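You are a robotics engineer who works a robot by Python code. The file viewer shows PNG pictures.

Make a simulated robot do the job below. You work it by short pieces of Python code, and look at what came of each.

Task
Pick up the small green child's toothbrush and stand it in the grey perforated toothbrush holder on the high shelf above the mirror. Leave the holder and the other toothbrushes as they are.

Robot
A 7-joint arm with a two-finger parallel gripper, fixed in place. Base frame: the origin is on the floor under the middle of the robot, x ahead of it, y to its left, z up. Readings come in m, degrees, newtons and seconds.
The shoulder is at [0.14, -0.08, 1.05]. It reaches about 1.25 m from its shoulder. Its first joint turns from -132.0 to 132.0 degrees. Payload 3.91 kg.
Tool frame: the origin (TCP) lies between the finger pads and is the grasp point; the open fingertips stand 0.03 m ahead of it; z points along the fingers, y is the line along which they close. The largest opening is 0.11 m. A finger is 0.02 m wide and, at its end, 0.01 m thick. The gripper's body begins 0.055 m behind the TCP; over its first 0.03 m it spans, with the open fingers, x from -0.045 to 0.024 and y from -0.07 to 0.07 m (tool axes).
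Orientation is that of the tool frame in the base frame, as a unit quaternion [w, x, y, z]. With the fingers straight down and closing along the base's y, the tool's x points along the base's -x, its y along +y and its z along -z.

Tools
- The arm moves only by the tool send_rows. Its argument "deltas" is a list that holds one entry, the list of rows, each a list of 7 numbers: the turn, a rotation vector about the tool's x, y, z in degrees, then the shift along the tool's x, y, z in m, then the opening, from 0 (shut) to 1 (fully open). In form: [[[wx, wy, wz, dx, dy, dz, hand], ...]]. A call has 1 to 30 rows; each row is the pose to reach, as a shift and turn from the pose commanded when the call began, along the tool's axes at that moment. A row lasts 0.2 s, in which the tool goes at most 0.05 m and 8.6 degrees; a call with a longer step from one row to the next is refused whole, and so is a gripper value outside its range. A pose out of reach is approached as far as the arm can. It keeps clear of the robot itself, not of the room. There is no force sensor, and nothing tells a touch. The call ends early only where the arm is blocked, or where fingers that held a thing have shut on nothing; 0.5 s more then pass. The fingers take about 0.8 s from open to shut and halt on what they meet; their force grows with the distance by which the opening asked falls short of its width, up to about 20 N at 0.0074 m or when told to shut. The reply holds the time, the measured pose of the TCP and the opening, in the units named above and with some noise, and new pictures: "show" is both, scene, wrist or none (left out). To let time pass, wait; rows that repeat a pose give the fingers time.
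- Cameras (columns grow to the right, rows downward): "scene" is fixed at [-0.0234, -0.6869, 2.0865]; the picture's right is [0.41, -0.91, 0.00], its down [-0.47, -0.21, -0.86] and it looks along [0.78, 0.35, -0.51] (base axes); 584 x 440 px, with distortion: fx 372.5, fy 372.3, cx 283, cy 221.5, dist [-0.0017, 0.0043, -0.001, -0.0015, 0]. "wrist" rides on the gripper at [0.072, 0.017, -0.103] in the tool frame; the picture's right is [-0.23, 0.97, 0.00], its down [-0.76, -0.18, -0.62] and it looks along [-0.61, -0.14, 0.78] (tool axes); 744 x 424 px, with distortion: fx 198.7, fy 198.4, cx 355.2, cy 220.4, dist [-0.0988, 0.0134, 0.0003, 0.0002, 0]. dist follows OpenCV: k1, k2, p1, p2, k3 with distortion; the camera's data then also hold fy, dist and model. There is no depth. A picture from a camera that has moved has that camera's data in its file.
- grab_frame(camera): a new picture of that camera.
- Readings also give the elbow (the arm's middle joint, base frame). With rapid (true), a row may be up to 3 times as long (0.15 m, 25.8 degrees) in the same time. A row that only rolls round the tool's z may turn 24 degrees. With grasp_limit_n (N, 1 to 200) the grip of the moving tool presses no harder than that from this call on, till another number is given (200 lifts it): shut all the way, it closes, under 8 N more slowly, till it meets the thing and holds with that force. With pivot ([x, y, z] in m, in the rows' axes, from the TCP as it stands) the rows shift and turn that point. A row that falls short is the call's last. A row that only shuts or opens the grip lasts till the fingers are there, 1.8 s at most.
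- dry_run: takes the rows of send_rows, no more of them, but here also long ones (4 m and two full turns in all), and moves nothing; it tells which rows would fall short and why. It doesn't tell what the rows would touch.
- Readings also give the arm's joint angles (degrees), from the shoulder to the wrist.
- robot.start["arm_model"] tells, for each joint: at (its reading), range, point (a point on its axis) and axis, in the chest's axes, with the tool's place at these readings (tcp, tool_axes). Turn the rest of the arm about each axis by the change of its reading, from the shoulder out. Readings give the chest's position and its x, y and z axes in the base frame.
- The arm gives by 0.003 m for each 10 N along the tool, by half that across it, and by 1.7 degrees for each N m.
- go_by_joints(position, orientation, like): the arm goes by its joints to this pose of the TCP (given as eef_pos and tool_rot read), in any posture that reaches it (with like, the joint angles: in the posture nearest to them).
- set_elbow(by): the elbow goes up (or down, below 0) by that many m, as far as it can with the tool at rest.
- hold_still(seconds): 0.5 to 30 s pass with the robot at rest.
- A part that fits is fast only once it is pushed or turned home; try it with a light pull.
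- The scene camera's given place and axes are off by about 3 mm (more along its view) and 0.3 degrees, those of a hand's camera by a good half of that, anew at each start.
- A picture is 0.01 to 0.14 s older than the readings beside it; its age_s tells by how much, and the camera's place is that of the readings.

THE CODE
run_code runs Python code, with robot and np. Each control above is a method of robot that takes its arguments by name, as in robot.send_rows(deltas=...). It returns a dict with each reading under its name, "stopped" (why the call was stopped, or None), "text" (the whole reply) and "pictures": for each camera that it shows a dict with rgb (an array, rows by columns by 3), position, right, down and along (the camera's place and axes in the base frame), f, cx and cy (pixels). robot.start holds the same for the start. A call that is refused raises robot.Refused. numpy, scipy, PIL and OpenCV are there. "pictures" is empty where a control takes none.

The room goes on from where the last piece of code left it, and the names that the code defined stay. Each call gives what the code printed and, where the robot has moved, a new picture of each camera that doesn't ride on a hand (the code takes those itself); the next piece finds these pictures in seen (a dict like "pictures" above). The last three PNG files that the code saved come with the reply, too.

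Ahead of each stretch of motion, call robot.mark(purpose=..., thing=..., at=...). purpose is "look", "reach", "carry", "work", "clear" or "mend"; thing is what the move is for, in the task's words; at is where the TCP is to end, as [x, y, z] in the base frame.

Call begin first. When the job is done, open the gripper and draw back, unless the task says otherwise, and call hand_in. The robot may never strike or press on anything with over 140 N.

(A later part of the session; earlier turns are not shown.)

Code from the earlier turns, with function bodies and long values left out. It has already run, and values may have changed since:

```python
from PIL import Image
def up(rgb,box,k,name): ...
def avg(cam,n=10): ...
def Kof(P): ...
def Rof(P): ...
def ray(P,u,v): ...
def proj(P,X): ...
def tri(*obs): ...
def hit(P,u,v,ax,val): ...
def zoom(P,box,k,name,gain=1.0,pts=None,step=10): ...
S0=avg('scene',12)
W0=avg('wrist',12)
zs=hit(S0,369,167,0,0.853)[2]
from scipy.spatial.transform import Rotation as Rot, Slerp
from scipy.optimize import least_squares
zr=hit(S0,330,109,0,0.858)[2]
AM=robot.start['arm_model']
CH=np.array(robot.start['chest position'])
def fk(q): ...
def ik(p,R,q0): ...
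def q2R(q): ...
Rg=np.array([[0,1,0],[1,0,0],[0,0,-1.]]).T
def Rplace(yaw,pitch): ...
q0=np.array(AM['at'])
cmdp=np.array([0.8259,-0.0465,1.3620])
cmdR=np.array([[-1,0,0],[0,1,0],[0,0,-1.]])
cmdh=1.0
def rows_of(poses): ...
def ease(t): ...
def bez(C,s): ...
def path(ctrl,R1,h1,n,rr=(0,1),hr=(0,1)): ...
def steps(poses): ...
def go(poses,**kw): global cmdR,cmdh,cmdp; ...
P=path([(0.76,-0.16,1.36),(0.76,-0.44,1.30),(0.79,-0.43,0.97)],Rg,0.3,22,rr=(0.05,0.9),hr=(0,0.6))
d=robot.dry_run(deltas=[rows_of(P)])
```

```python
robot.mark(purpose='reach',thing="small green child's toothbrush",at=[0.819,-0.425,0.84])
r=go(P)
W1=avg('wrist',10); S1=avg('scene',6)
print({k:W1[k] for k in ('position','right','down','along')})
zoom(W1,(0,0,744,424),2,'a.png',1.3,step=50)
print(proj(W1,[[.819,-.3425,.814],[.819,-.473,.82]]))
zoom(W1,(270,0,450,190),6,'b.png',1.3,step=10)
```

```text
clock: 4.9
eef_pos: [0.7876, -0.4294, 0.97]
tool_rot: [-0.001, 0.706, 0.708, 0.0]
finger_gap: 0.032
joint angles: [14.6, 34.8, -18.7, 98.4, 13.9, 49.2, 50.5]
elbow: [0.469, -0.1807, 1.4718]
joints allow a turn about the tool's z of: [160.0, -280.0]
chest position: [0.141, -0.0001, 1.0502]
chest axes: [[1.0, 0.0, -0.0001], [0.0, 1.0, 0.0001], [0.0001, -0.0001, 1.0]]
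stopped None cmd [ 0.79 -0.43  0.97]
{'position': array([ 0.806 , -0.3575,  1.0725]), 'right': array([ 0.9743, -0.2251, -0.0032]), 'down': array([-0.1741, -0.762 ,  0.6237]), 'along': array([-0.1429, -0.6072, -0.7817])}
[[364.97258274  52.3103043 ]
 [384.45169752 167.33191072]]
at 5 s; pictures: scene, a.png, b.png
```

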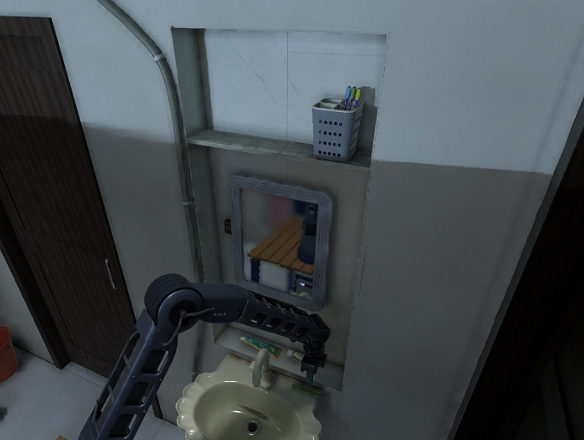

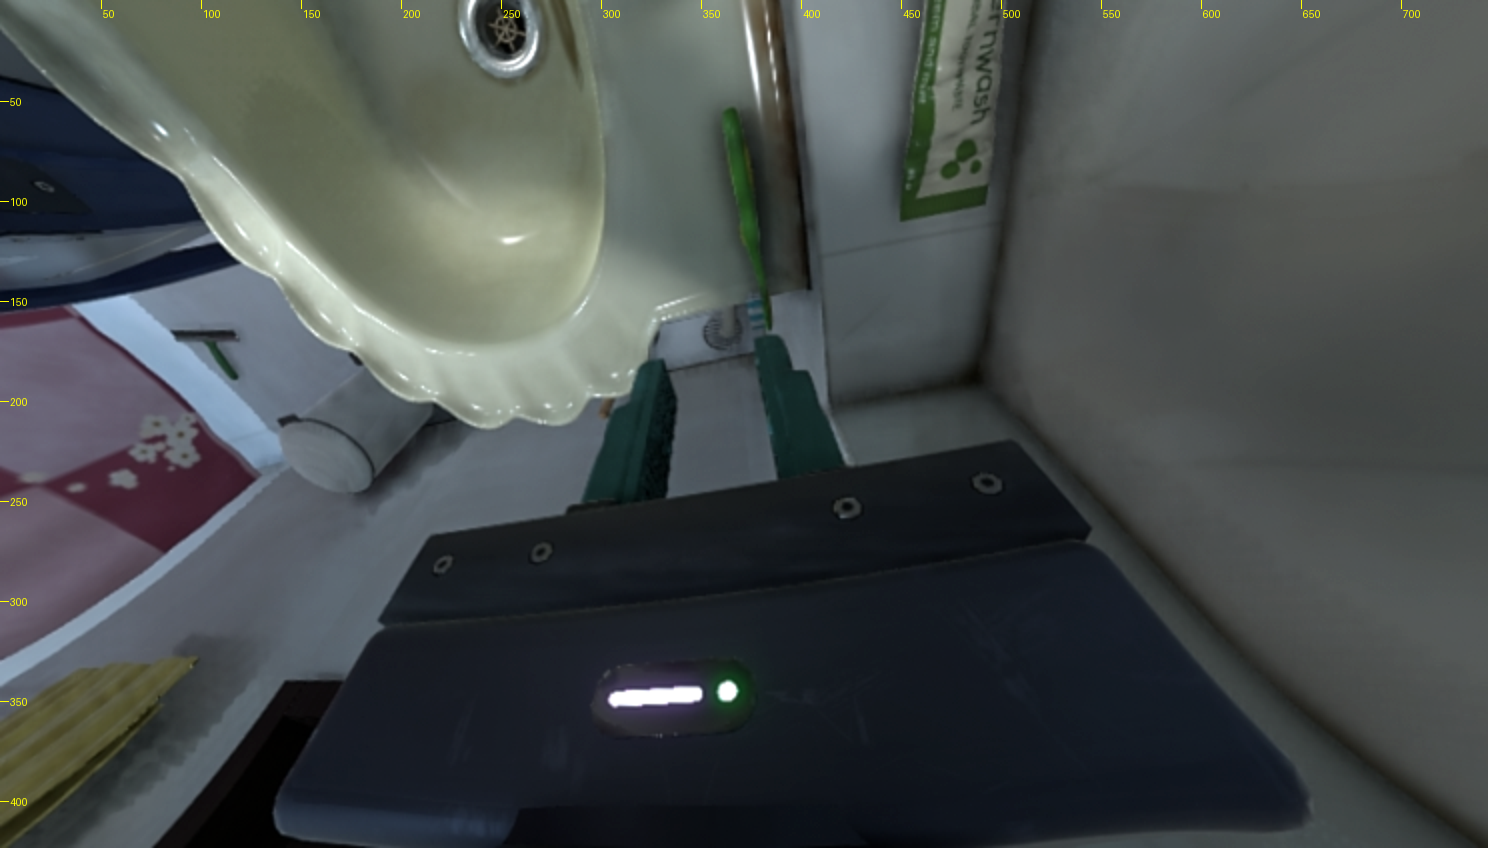

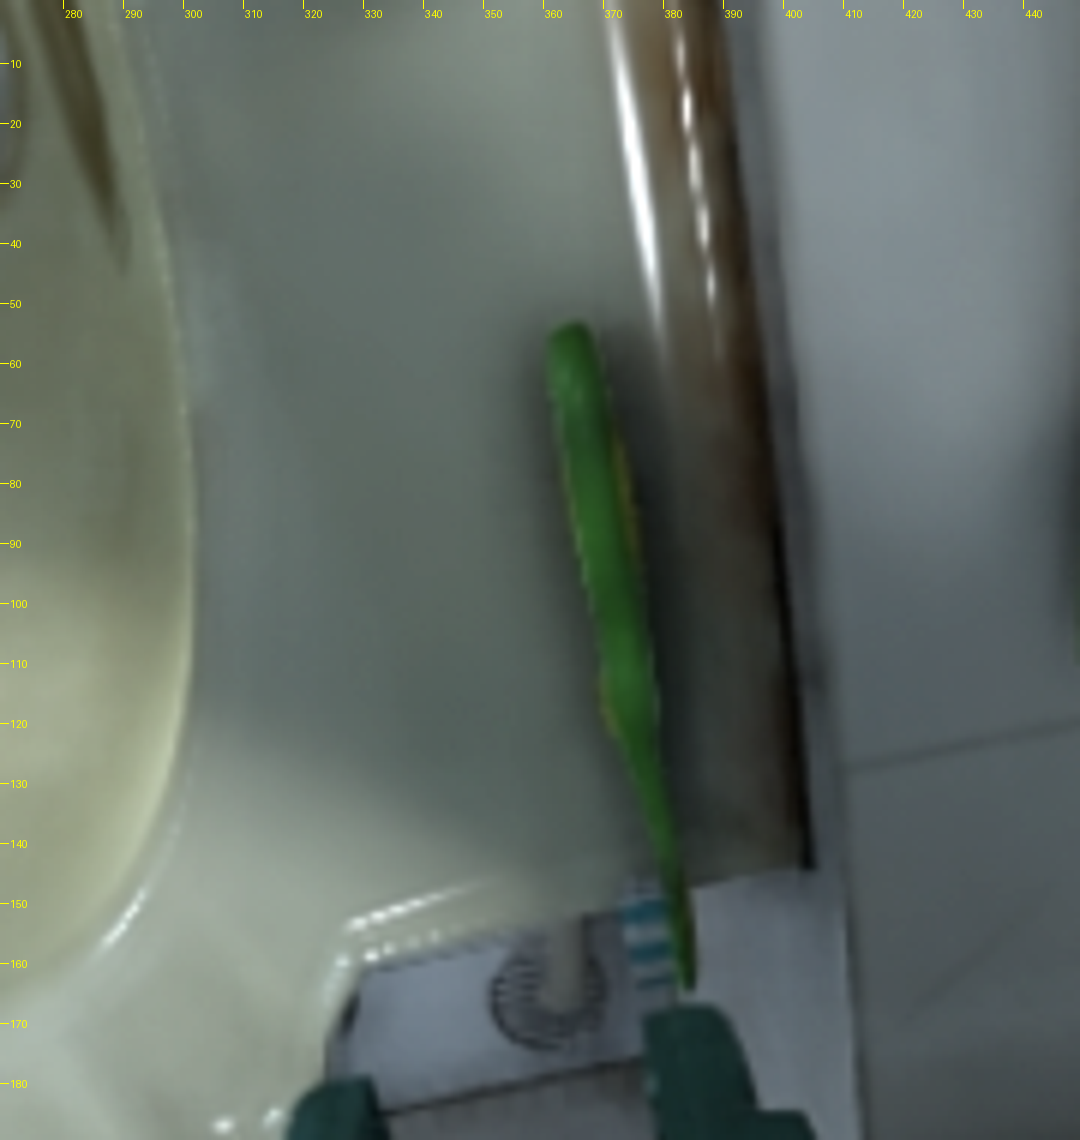

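```python
obs={'tail':((291.8,384.3),(262.2,123.6),(364.5,53.2)),'head':((323.5,395.8),(227.3,135.6),(384,164.7)),'sinkc':((321.3,388.8),(238.5,142),(405,144.3)),
'tube1':((316.3,370.3),(251.8,155.8),(449.5,110)),'tube2':((320,361),(259,168.5),(492.5,101.5)),'drain':((252,427),(284.5,61),(251,15))}
for n,(a,b,c) in obs.items():
    print(n,tri((S0,*a),(W0,*b),(W1,*c)),tri((W0,*b),(W1,*c)),tri((S0,*a),(W1,*c)))
def tcp_of(P):
    Rc=Rof(P).T
    return Rc
Rct=q2R(robot.start['tool_rot']).T@Rof(W0).T
print(Rct)
Rt=Rof(W1).T@Rct.T; pt=W1['position']-Rt@np.array([.072,.017,-.103]); print(pt,Rt.round(4))
g=0.032
pts=[pt+Rt@np.array([x,s*y,.03]) for x in (.01,-.01) for s in (1,-1) for y in (g/2,g/2+.01)]
zoom(W1,(280,140,440,270),8,'a.png',2.0,pts=proj(W1,pts))
for p in [(364.5,53.2),(368.5,80),(372,100),(374,115),(376,125),(378.7,135),(381.5,146),(384,164.7)]: print(p,hit(W1,*p,2,0.815))
zoom(S1,(270,305,360,410),10,'b.png',2.5,pts=proj(S1,pts))
```

```text
tail (array([ 0.8187, -0.3434,  0.8147]), [0.0033, 0.003, 0.0004]) (array([ 0.8177, -0.3431,  0.8105]), [0.0008, 0.0008]) (array([ 0.8186, -0.3449,  0.8189]), [0.0015, 0.0015])
head (array([ 0.8194, -0.4713,  0.8189]), [0.0035, 0.0023, 0.0016]) (array([ 0.8181, -0.4695,  0.8195]), [0.0009, 0.0009]) (array([ 0.8206, -0.4716,  0.8188]), [0.0024, 0.0024])
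sinkc (array([ 0.8506, -0.4525,  0.8089]), [0.0033, 0.003, 0.001]) (array([ 0.8493, -0.4512,  0.809 ]), [0.0015, 0.0015]) (array([ 0.8523, -0.4531,  0.8087]), [0.0019, 0.0019])
tube1 (array([ 0.8982, -0.4136,  0.8392]), [0.0035, 0.002, 0.0015]) (array([ 0.8967, -0.4125,  0.839 ]), [0.0003, 0.0003]) (array([ 0.8989, -0.4141,  0.8397]), [0.0025, 0.0025])
tube2 (array([ 0.9457, -0.4126,  0.8388]), [0.0034, 0.0022, 0.0012]) (array([ 0.9441, -0.4116,  0.8387]), [0.0005, 0.0005]) (array([ 0.9475, -0.4131,  0.838 ]), [0.0023, 0.0023])
drain (array([ 0.6724, -0.2441,  0.6874]), [0.0028, 0.004, 0.0019]) (array([ 0.6692, -0.2436,  0.6784]), [0.0012, 0.0012]) (array([ 0.6741, -0.2459,  0.6897]), [0.0007, 0.0007])
[[-2.30146942e-01 -7.60441679e-01 -6.07314585e-01]
 [ 9.73241653e-01 -1.79921242e-01 -1.43314915e-01]
 [-3.00000000e-04 -6.24000000e-01  7.81400000e-01]]
[ 0.78902178 -0.42947527  0.96946984] [[-0.0051  1.     -0.0033]
 [ 1.      0.005   0.0011]
 [ 0.0012 -0.0033 -1.    ]]
(364.5, 53.2) [ 0.8183 -0.3433  0.815 ]
(368.5, 80) [ 0.8175 -0.3687  0.815 ]
(372, 100) [ 0.8175 -0.3895  0.815 ]
(374, 115) [ 0.8169 -0.4061  0.815 ]
(376, 125) [ 0.8172 -0.4179  0.815 ]
(378.7, 135) [ 0.8185 -0.4305  0.815 ]
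(381.5, 146) [ 0.8198 -0.4451  0.815 ]
(384, 164.7) [ 0.8192 -0.4713  0.815 ]
at 5 s; pictures: a.png, b.png
```

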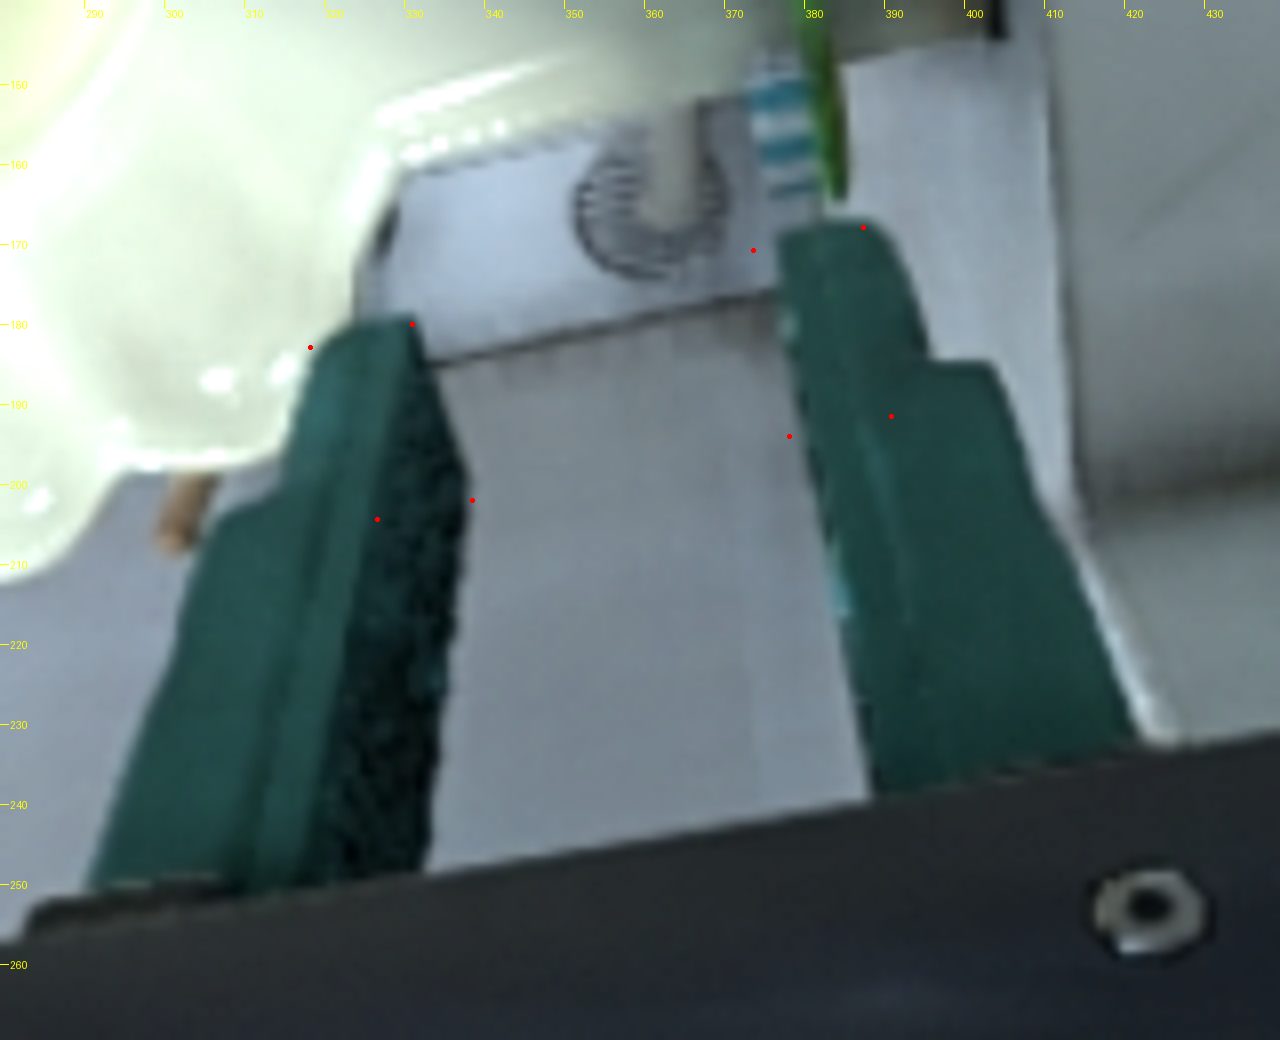

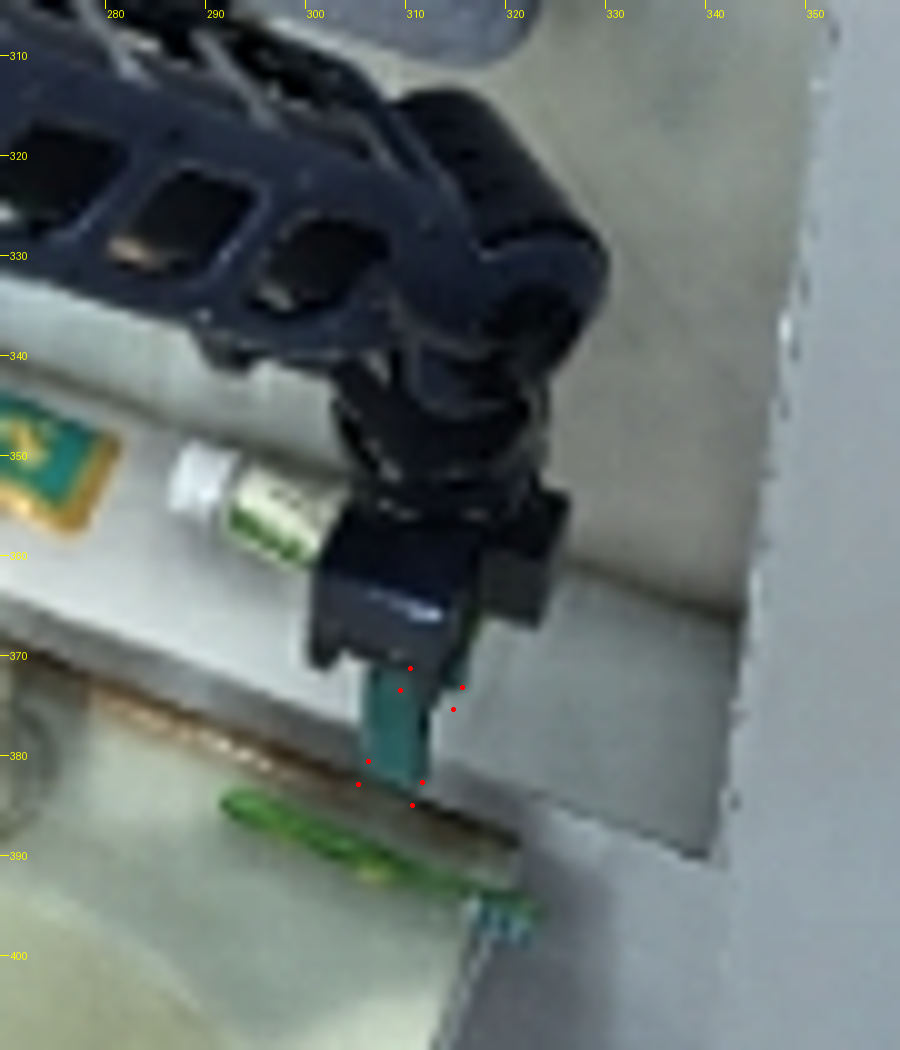

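```python
robot.mark(purpose='reach',thing="small green child's toothbrush",at=[0.818,-0.418,0.84])
P=path([(0.812,-0.42,0.93),(0.8165,-0.418,0.878)],Rg,0.21,7,hr=(0,0.6))
print(steps(P)); r=go(P)
W2=avg('wrist',12)
def tool_of(W):
    Rt=Rof(W).T@Rct.T; return W['position']-Rt@np.array([.072,.017,-.103]),Rt
print(tool_of(W2))
zoom(W2,(0,0,744,424),2,'a.png',1.5,step=50)
print(proj(W2,[[.8183,-.3433,.815],[.819,-.4713,.817]]))
zoom(W2,(290,30,440,210),7,'b.png',1.8,step=10)
```

```text
(np.float64(0.02053569528482336), np.float64(1.90833280887811e-14))
clock: 6.8
eef_pos: [0.8159, -0.4179, 0.8766]
tool_rot: [-0.001, 0.706, 0.708, 0.0]
finger_gap: 0.0249
joint angles: [14.7, 42.5, -16.6, 97.0, 16.4, 43.0, 50.6]
elbow: [0.5224, -0.1923, 1.4204]
joints allow a turn about the tool's z of: [150.0, -280.0]
chest position: [0.141, -0.0001, 1.0502]
chest axes: [[1.0, 0.0, -0.0001], [0.0, 1.0, 0.0001], [0.0001, -0.0001, 1.0]]
stopped None cmd [ 0.8165 -0.418   0.878 ]
(array([ 0.81549609, -0.4173061 ,  0.87626425]), array([[-0.00401889,  1.00007289, -0.00186439],
       [ 0.999997  ,  0.0040105 ,  0.00254237],
       [ 0.0024688 , -0.00186854, -0.99990061]]))
[[335.11138447  73.61791266]
 [370.42280989 217.71978466]]
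at 7 s; pictures: scene, a.png, b.png
```

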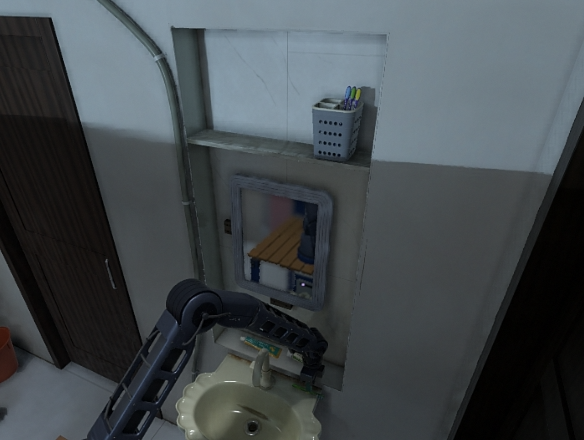

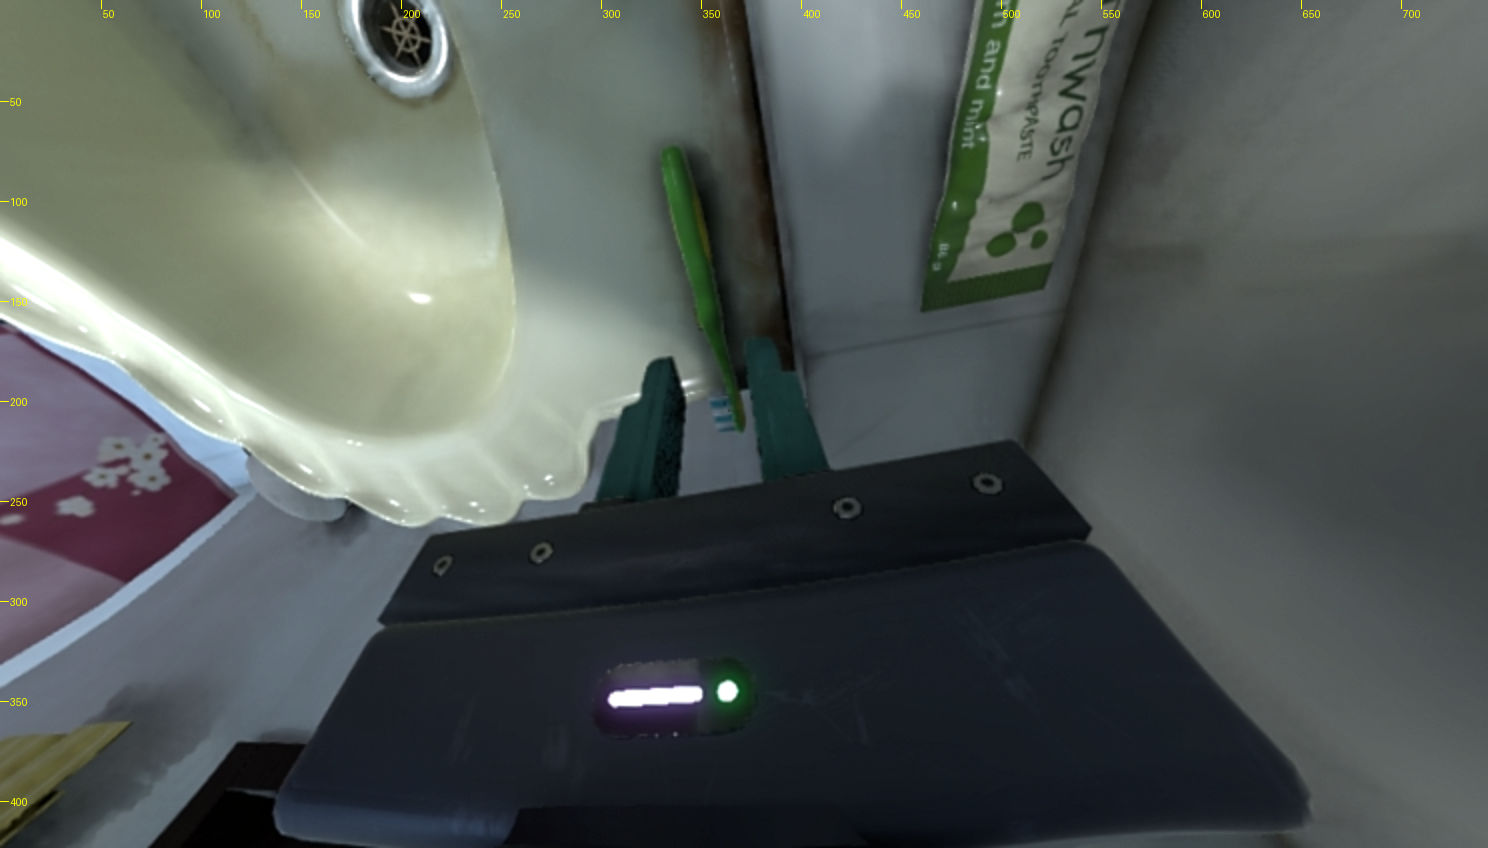

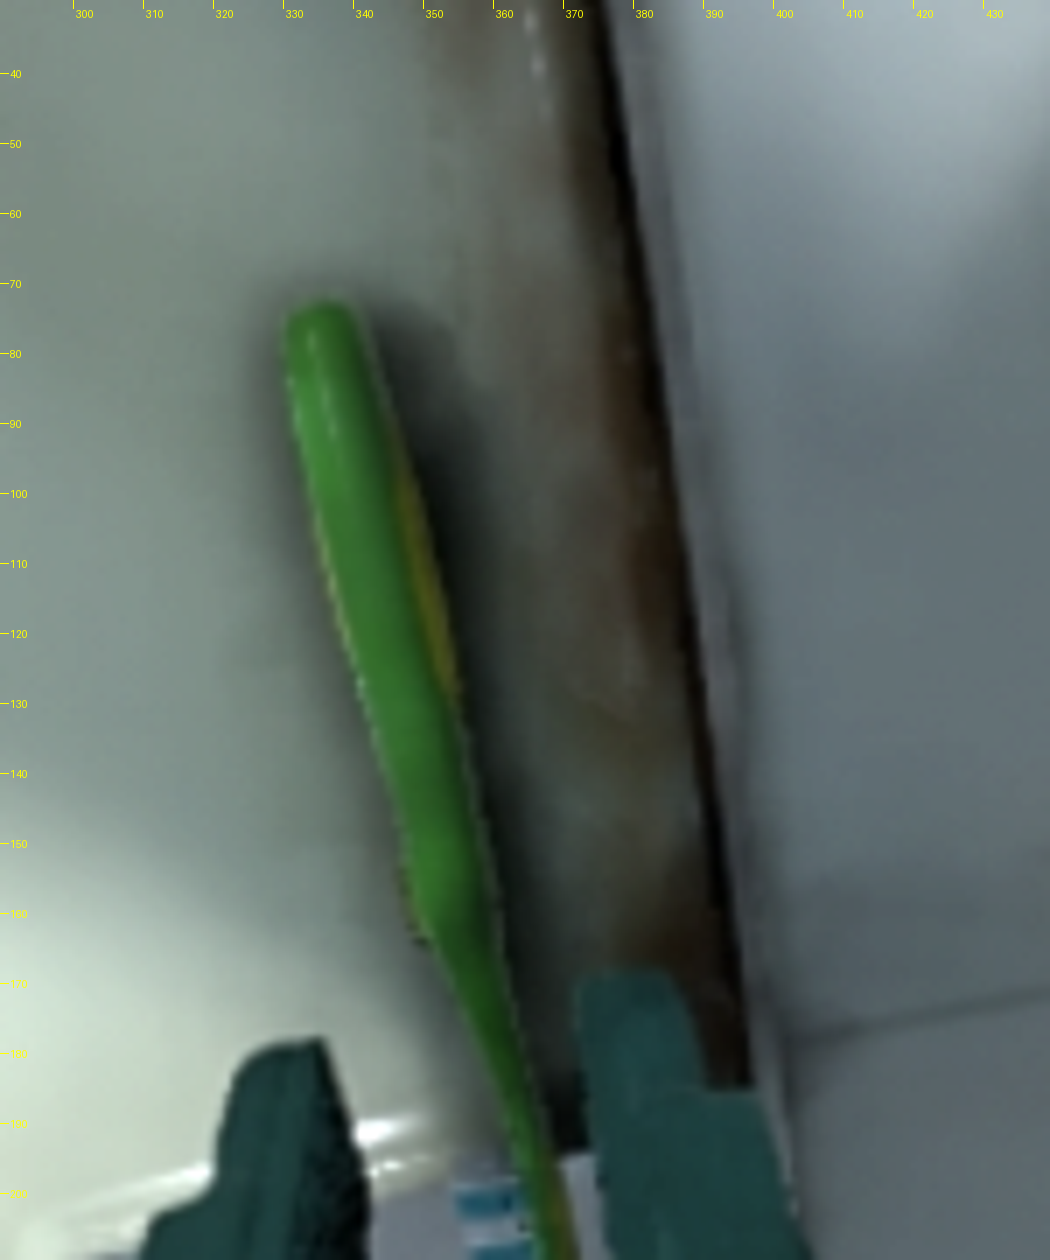

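```python
zoom(W2,(335,140,395,225),12,'a.png',2.0,step=5); zoom(W1,(355,100,415,175),12,'b.png',2.0,step=5)
for n,a,b in [('tail',(364.5,53.2),(335,72.4)),('head',(384,164.7),(370.5,215.5)),('tube1',(449.5,110),(460,155.3)),('tube2',(492.5,101.5),(522,144)),('bulge',(370,117.5),(348.3,159))]:
    print(n,tri((W1,*a),(W2,*b)))
for z in (0.812,0.817):
  for l,rr_ in [((330,80),(341.5,78)),((334.5,102),(349,99)),((340,127),(354.5,124)),((344.5,142),(357.5,139)),((346.5,154),(360,151)),((348.5,163),(361,160)),((354,170),(362.5,168)),((359.5,182),(365.5,181)),((363,194),(369,193))]:
    print(hit(W2,*l,2,z),hit(W2,*rr_,2,z))
print('sill edge',hit(W2,401.5,178,2,0.838),hit(W1,410,128,2,0.838),tri((W2,401.5,178.5),(W1,410,128)))
```

```text
tail (array([ 0.8183, -0.3428,  0.8128]), [0.0003, 0.0003])
head (array([ 0.8192, -0.473 ,  0.8112]), [0.0001, 0.0001])
tube1 (array([ 0.8985, -0.4137,  0.8345]), [0.0003, 0.0003])
tube2 (array([ 0.9459, -0.4127,  0.8361]), [0.0003, 0.0003])
bulge (array([ 0.8115, -0.4088,  0.8083]), [0.0005, 0.0005])
[ 0.8134 -0.3462  0.812 ] [ 0.8217 -0.347   0.812 ]
[ 0.8125 -0.361   0.812 ] [ 0.8236 -0.3616  0.812 ]
[ 0.8117 -0.3796  0.812 ] [ 0.8234 -0.38    0.812 ]
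[ 0.8121 -0.3921  0.812 ] [ 0.8232 -0.3921  0.812 ]
[ 0.8112 -0.4024  0.812 ] [ 0.823  -0.4024  0.812 ]
[ 0.8108 -0.4107  0.812 ] [ 0.8221 -0.4105  0.812 ]
[ 0.814  -0.4183  0.812 ] [ 0.8219 -0.4181  0.812 ]
[ 0.8163 -0.4312  0.812 ] [ 0.8219 -0.4314  0.812 ]
[ 0.8168 -0.4447  0.812 ] [ 0.8227 -0.4449  0.812 ]
[ 0.814  -0.3462  0.817 ] [ 0.822  -0.3469  0.817 ]
[ 0.8131 -0.3606  0.817 ] [ 0.8238 -0.3611  0.817 ]
[ 0.8123 -0.3786  0.817 ] [ 0.8237 -0.379   0.817 ]
[ 0.8127 -0.3907  0.817 ] [ 0.8234 -0.3907  0.817 ]
[ 0.8118 -0.4007  0.817 ] [ 0.8233 -0.4007  0.817 ]
[ 0.8115 -0.4088  0.817 ] [ 0.8224 -0.4085  0.817 ]
[ 0.8146 -0.4161  0.817 ] [ 0.8222 -0.4159  0.817 ]
[ 0.8167 -0.4286  0.817 ] [ 0.8223 -0.4289  0.817 ]
[ 0.8173 -0.4418  0.817 ] [ 0.823  -0.4419  0.817 ]
sill edge [ 0.8516 -0.4217  0.838 ] [ 0.8531 -0.4237  0.838 ] (array([ 0.853 , -0.4244,  0.8344]), [0.0009, 0.0009])
at 7 s; pictures: a.png, b.png
```

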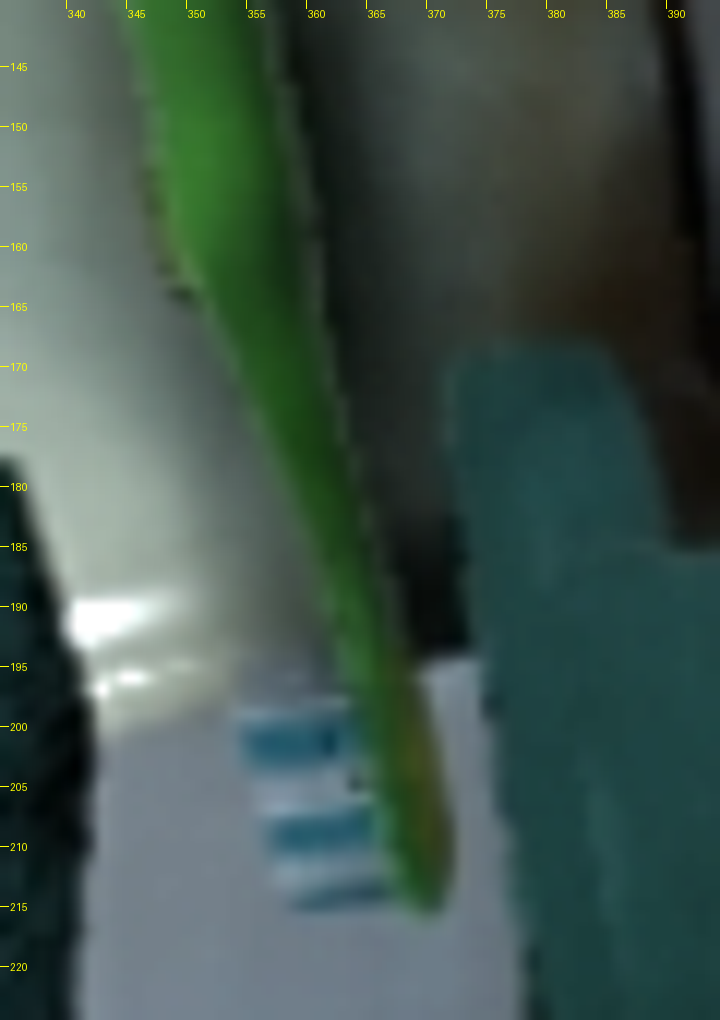

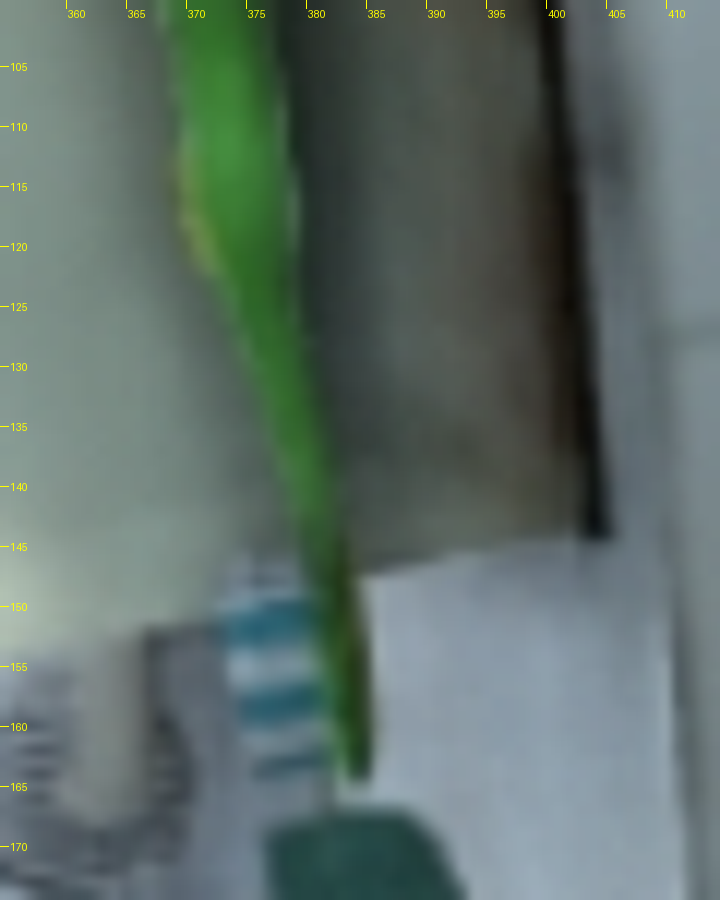

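```python
robot.mark(purpose='reach',thing="small green child's toothbrush",at=[0.8178,-0.412,0.8375])
P=path([(0.8178,-0.412,0.86),(0.8178,-0.412,0.8375)],Rg,0.21,6)
r=go(P)
W3=avg('wrist',12); print(tool_of(W3))
print(proj(W3,[[.8183,-.3428,.8128],[.8192,-.473,.8112]]))
zoom(W3,(280,70,440,260),6,'b.png',2.0,step=10,pts=proj(W3,[[.8183,-.3428,.8128],[.8192,-.473,.8112]]))
```

```text
clock: 8.5
eef_pos: [0.8177, -0.4137, 0.8385]
tool_rot: [-0.001, 0.706, 0.708, 0.0]
finger_gap: 0.0248
joint angles: [14.9, 45.3, -15.7, 97.3, 17.4, 39.9, 50.3]
elbow: [0.539, -0.2007, 1.3986]
joints allow a turn about the tool's z of: [150.0, -280.0]
chest position: [0.1409, 0.0, 1.0502]
chest axes: [[1.0, 0.0, 0.0], [0.0, 1.0, 0.0], [0.0, 0.0, 1.0]]
stopped None cmd [ 0.8178 -0.412   0.8375]
(array([ 0.81766305, -0.41061846,  0.83684129]), array([[-6.17789770e-03,  9.99973674e-01, -1.76895000e-03],
       [ 1.00000569e+00,  6.06704151e-03, -1.44790000e-04],
       [-1.24156088e-04, -1.76208184e-03, -9.99976720e-01]]))
[[328.77441042  87.52874503]
 [371.87259347 246.97540538]]
at 9 s; pictures: scene, b.png
```

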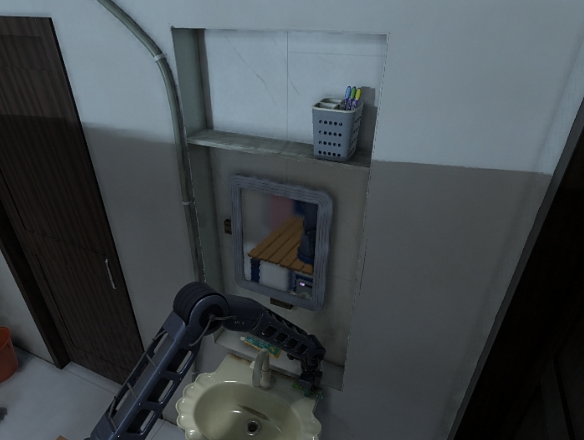

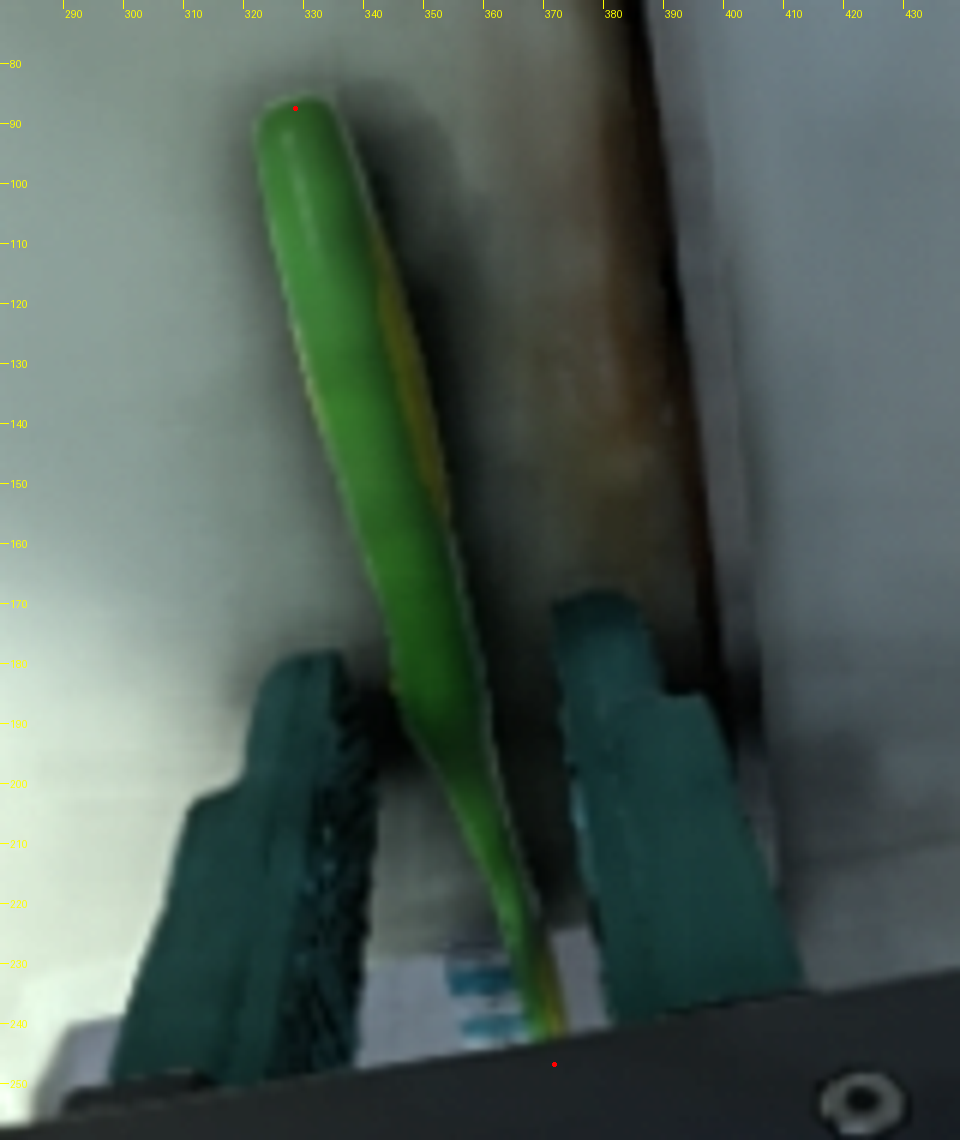

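```python
for a,b,c in [((376.5,151.2),(359,201.3),(359,232.5)),((377.5,157.8),(361,208.8),(361.5,240.7)),((364.5,53.2),(335,72.4),(328.5,85.7))]:
    print(tri((W1,*a),(W2,*b),(W3,*c)),tri((W2,*b),(W3,*c)),tri((W1,*a),(W3,*c)))
```

```text
(array([ 0.8118, -0.451 ,  0.8134]), [0.0005, 0.0005, 0.0003]) (array([ 0.8111, -0.453 ,  0.8107]), [0.0001, 0.0001]) (array([ 0.812 , -0.4511,  0.813 ]), [0.0003, 0.0003])
(array([ 0.8119, -0.4599,  0.8143]), [0.0002, 0.0004, 0.0002]) (array([ 0.8116, -0.4606,  0.8135]), [0.0002, 0.0002]) (array([ 0.812 , -0.4601,  0.8141]), [0.0001, 0.0001])
(array([ 0.8182, -0.3425,  0.8105]), [0.0006, 0.0002, 0.0005]) (array([ 0.8173, -0.3423,  0.8033]), [0.0001, 0.0001]) (array([ 0.8183, -0.3425,  0.8101]), [0.0006, 0.0006])
at 9 s; pictures: none, as the robot has not moved
```

```python
r=go([(cmdp,cmdR,0.0)],grasp_limit_n=15)
W4=avg('wrist',8); print(tool_of(W4))
zoom(W4,(280,70,440,260),6,'b.png',2.0,step=10)
```

```text
clock: 9.8
eef_pos: [0.818, -0.4138, 0.8385]
tool_rot: [0.0, 0.706, 0.709, 0.001]
finger_gap: 0.0087
joint angles: [14.9, 45.3, -15.6, 97.2, 17.5, 39.9, 50.2]
elbow: [0.539, -0.2007, 1.3986]
joints allow a turn about the tool's z of: [150.0, -280.0]
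chest position: [0.1409, 0.0, 1.0502]
chest axes: [[1.0, 0.0, 0.0], [0.0, 1.0, 0.0], [0.0, 0.0, 1.0]]
stopped None cmd [ 0.8178 -0.412   0.8375]
(array([ 0.81888867, -0.41221683,  0.83751616]), array([[-5.33267111e-03,  1.00007122e+00,  5.75400000e-05],
       [ 1.00000969e+00,  5.24669787e-03,  2.65107000e-03],
       [ 2.60164002e-03,  1.25933000e-05, -9.99964110e-01]]))
at 10 s; pictures: scene, b.png
```

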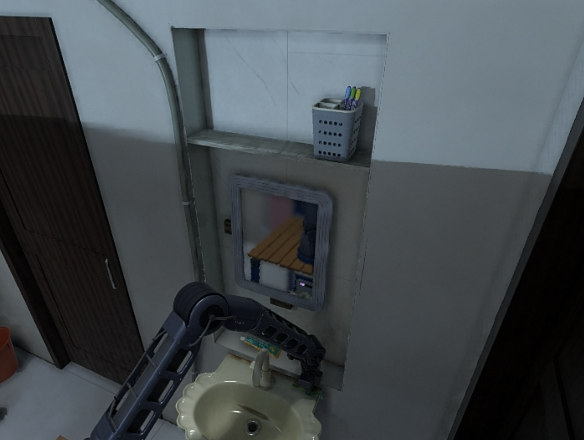

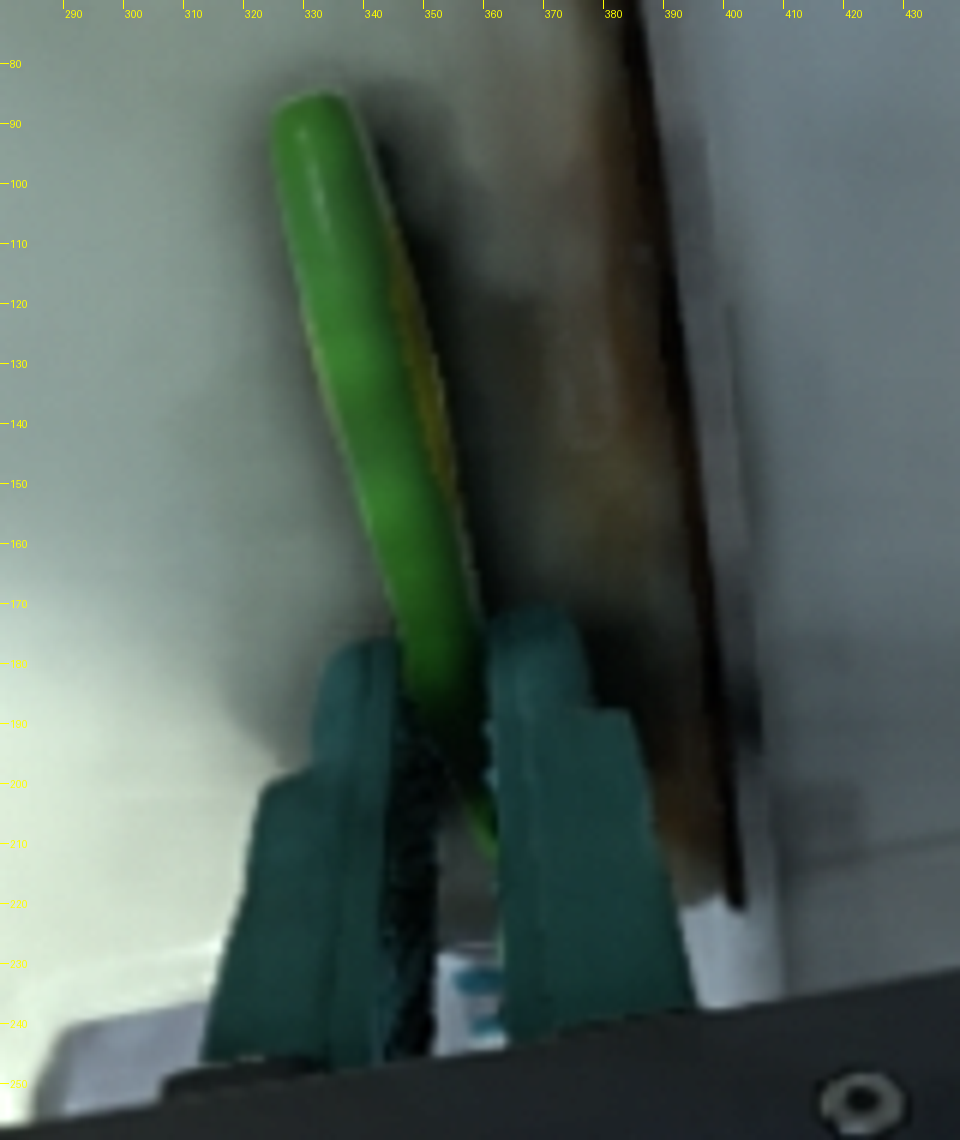

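```python
robot.mark(purpose='carry',thing="small green child's toothbrush",at=[0.865,-0.381,1.876])
P=path([(0.817,-0.413,0.90),(0.785,-0.418,0.98)],Rg,0.0,7)
print(steps(P)); r=go(P)
W5=avg('wrist',8); print(tool_of(W5))
zoom(W5,(280,70,440,260),5,'b.png',2.0,step=10)
TAIL=np.array([.069,.002,.026])
def trap(t,a=0.22):
    v=1/(1-a)
    return v*t*t/(2*a) if t<a else (1-v*(1-t)**2/(2*a) if t>1-a else v*(t-a/2))
def path2(ctrl,R1,h1,n,rr=(0,1)):
    C=[cmdp]+list(ctrl); ss=np.linspace(0,1,400); X=np.array([bez(C,s) for s in ss]); L=np.r_[0,np.cumsum(np.linalg.norm(np.diff(X,axis=0),axis=1))]
    sl=Slerp([0,1],Rot.from_matrix([cmdR,R1]));out=[]
    for i in range(1,n+1):
        t=i/n
        out.append((bez(C,np.interp(trap(t)*L[-1],L,ss)),sl(ease(np.clip((t-rr[0])/(rr[1]-rr[0]),0,1))).as_matrix(),h1))
    return out
Rp=Rplace(-27,12); pp=np.array([0.815,-0.354,1.872])-Rp@TAIL
P=path2([(0.72,-0.43,1.20),(0.70,-0.33,1.80),pp],Rp,0.0,30,rr=(0.1,0.97))
print(pp,steps(P))
q=np.array(r['joint angles'])
for p,R,h in P[1::2]:
    q,e=ik(p,R,q); print(p.round(3),'tail',(p+R@TAIL).round(3),'cam',(p+R@np.array([.072,.017,-.103])).round(3),q)
print(robot.dry_run(deltas=[rows_of(P)])['text'])
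```

```text
(np.float64(0.031147207037463962), np.float64(1.90833280887811e-14))
clock: 11.8
eef_pos: [0.7841, -0.4176, 0.9792]
tool_rot: [0.0, 0.706, 0.709, 0.001]
finger_gap: 0.0086
joint angles: [13.4, 33.5, -19.2, 99.5, 13.9, 49.3, 50.9]
elbow: [0.462, -0.1735, 1.4767]
joints allow a turn about the tool's z of: [160.0, -280.0]
chest position: [0.141, -0.0001, 1.0502]
chest axes: [[1.0, 0.0, -0.0001], [0.0, 1.0, 0.0001], [0.0001, -0.0001, 1.0]]
stopped None cmd [ 0.785 -0.418  0.98 ]
(array([ 0.78590753, -0.4181623 ,  0.97938076]), array([[-6.26060510e-03,  1.00005729e+00, -4.10240000e-04],
       [ 1.00003891e+00,  6.07591797e-03,  3.33779000e-03],
       [ 3.22609923e-03, -4.56388721e-04, -9.99948750e-01]]))
[ 0.77864979 -0.3377233   1.93408648] (np.float64(0.041400636398136674), np.float64(6.603680882340132))
[ 0.782 -0.419  0.992] tail [ 0.784 -0.35   0.966] cam [ 0.799 -0.347  1.095] [27.9 31.2 -0.  99.7  0.  49.1 62.1]
[ 0.773 -0.419  1.029] tail [ 0.775 -0.35   1.002] cam [ 0.789 -0.346  1.131] [28.2 28.2 -0.  99.8 -0.3 51.6 61.8]
[ 0.761 -0.417  1.09 ] tail [ 0.762 -0.35   1.06 ] cam [ 0.772 -0.339  1.189] [ 28.   22.9  -0.  100.3  -2.4  53.4  61.7]
[ 0.749 -0.412  1.171] tail [ 0.749 -0.348  1.135] cam [ 0.751 -0.325  1.263] [ 27.2  16.4  -0.  100.3  -6.1  54.6  61.6]
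[ 0.741 -0.405  1.253] tail [ 0.74  -0.346  1.209] cam [ 0.73  -0.307  1.332] [ 25.8  10.1  -0.   99.8 -11.   54.   61.4]
[ 0.734 -0.397  1.335] tail [ 0.734 -0.345  1.282] cam [ 0.709 -0.289  1.397] [ 24.1   4.5   0.   98.8 -16.9  51.8  60.9]
[ 0.73  -0.388  1.417] tail [ 0.731 -0.346  1.357] cam [ 0.69  -0.274  1.457] [ 22.3  -0.2   0.   97.4 -23.5  48.1  60. ]
[ 0.728 -0.378  1.499] tail [ 0.733 -0.348  1.433] cam [ 0.675 -0.264  1.513] [ 20.8  -3.8   0.   95.3 -30.1  43.2  58.8]
[ 0.728 -0.369  1.582] tail [ 0.738 -0.35   1.511] cam [ 0.665 -0.26   1.569] [ 19.8  -6.2   0.   92.3 -35.9  37.4  56.8]
[ 0.73  -0.359  1.664] tail [ 0.747 -0.351  1.593] cam [ 0.661 -0.26   1.626] [ 19.3  -7.1   0.   87.9 -39.9  31.3  53.4]
[ 0.736 -0.35   1.746] tail [ 0.759 -0.352  1.676] cam [ 0.664 -0.264  1.687] [ 19.3  -6.4  -0.   81.4 -40.2  25.9  47.5]
[ 0.746 -0.342  1.827] tail [ 0.775 -0.351  1.759] cam [ 0.675 -0.27   1.752] [ 19.5  -3.6  -0.   72.2 -35.   22.3  37.4]
[ 0.76  -0.338  1.888] tail [ 0.793 -0.352  1.823] cam [ 0.69  -0.276  1.802] [ 19.8   0.1  -0.   62.9 -27.   20.6  26.3]
[ 0.773 -0.337  1.923] tail [ 0.809 -0.353  1.861] cam [ 0.704 -0.282  1.832] [ 20.    3.5   0.   55.7 -20.7  20.5  18.3]
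[ 0.779 -0.338  1.934] tail [ 0.815 -0.354  1.872] cam [ 0.71  -0.284  1.842] [ 20.    5.    0.   52.4 -19.   21.6  16.3]
every row is in reach
at 12 s; pictures: scene, b.png
```

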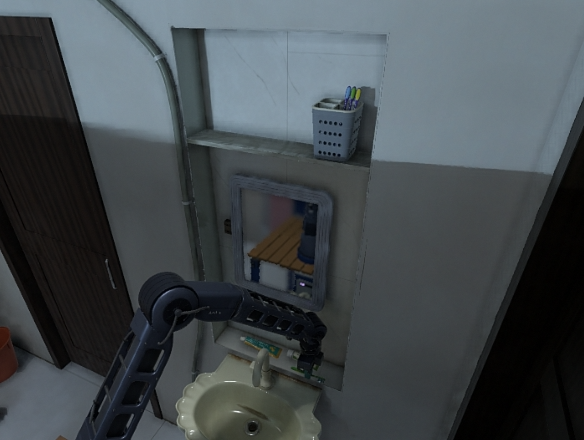

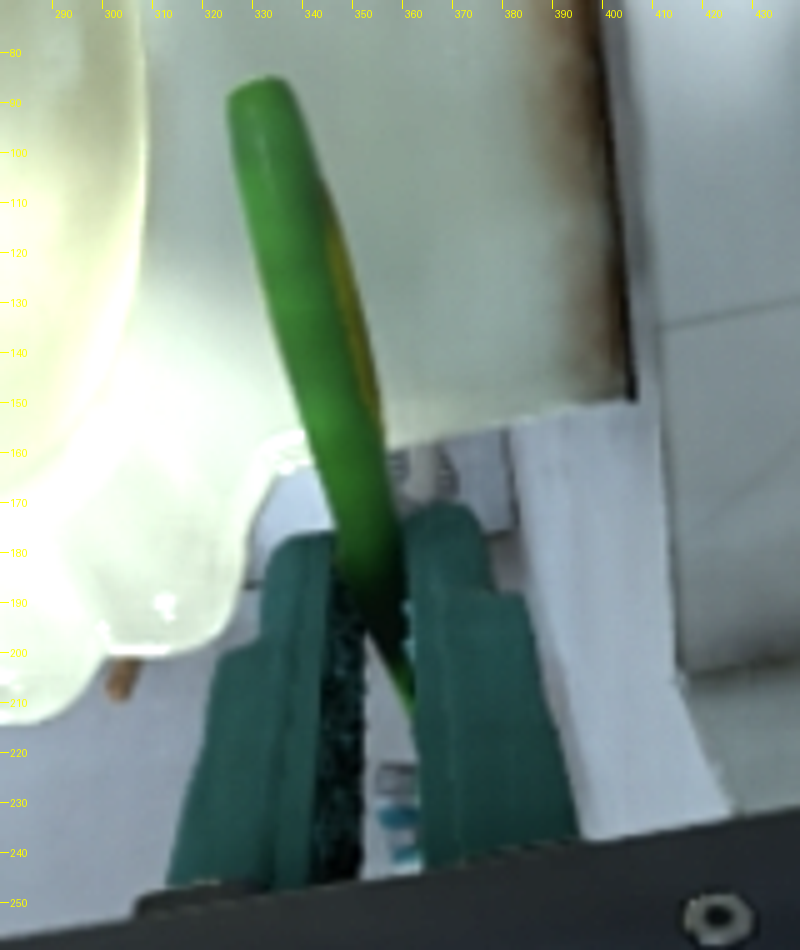

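```python
robot.mark(purpose='carry',thing="small green child's toothbrush",at=[float(v) for v in pp])
r=go(P)
W6=avg('wrist',12); S6=avg('scene',10); pt,Rt=tool_of(W6); print(pt,Rt,pt+Rt@TAIL)
zoom(W6,(0,0,744,424),2,'a.png',1.2,step=50)
zoom(W6,(240,0,440,180),6,'b.png',1.3,step=10,pts=proj(W6,[pt+Rt@TAIL]))
zoom(S6,(250,25,390,175),7,'c.png',1.4,step=10,pts=proj(S6,[pt+Rt@TAIL,pt+Rt@np.array([-.061,.002,.025])]))
```

```text
clock: 18.2
eef_pos: [0.7777, -0.3378, 1.9339]
tool_rot: [0.755, 0.148, 0.612, -0.181]
finger_gap: 0.0086
joint angles: [0.7, 5.4, -23.0, 52.3, -10.7, 21.3, 11.5]
elbow: [0.2317, -0.0976, 1.5879]
joints allow a turn about the tool's z of: [200.0, -190.0]
chest position: [0.141, -0.0001, 1.0502]
chest axes: [[1.0, 0.0, -0.0001], [0.0, 1.0, 0.0001], [0.0001, -0.0001, 1.0]]
stopped None cmd [ 0.7786 -0.3377  1.9341]
[ 0.77849645 -0.33771266  1.93253711] [[ 1.82810139e-01  4.54623719e-01  8.71722170e-01]
 [-9.38044359e-02  8.90755023e-01 -4.44890710e-01]
 [-9.78668604e-01 -3.46845944e-04  2.05505590e-01]] [ 0.81468437 -0.35397081  1.87035143]
at 18 s; pictures: scene, a.png, b.png, c.png
```

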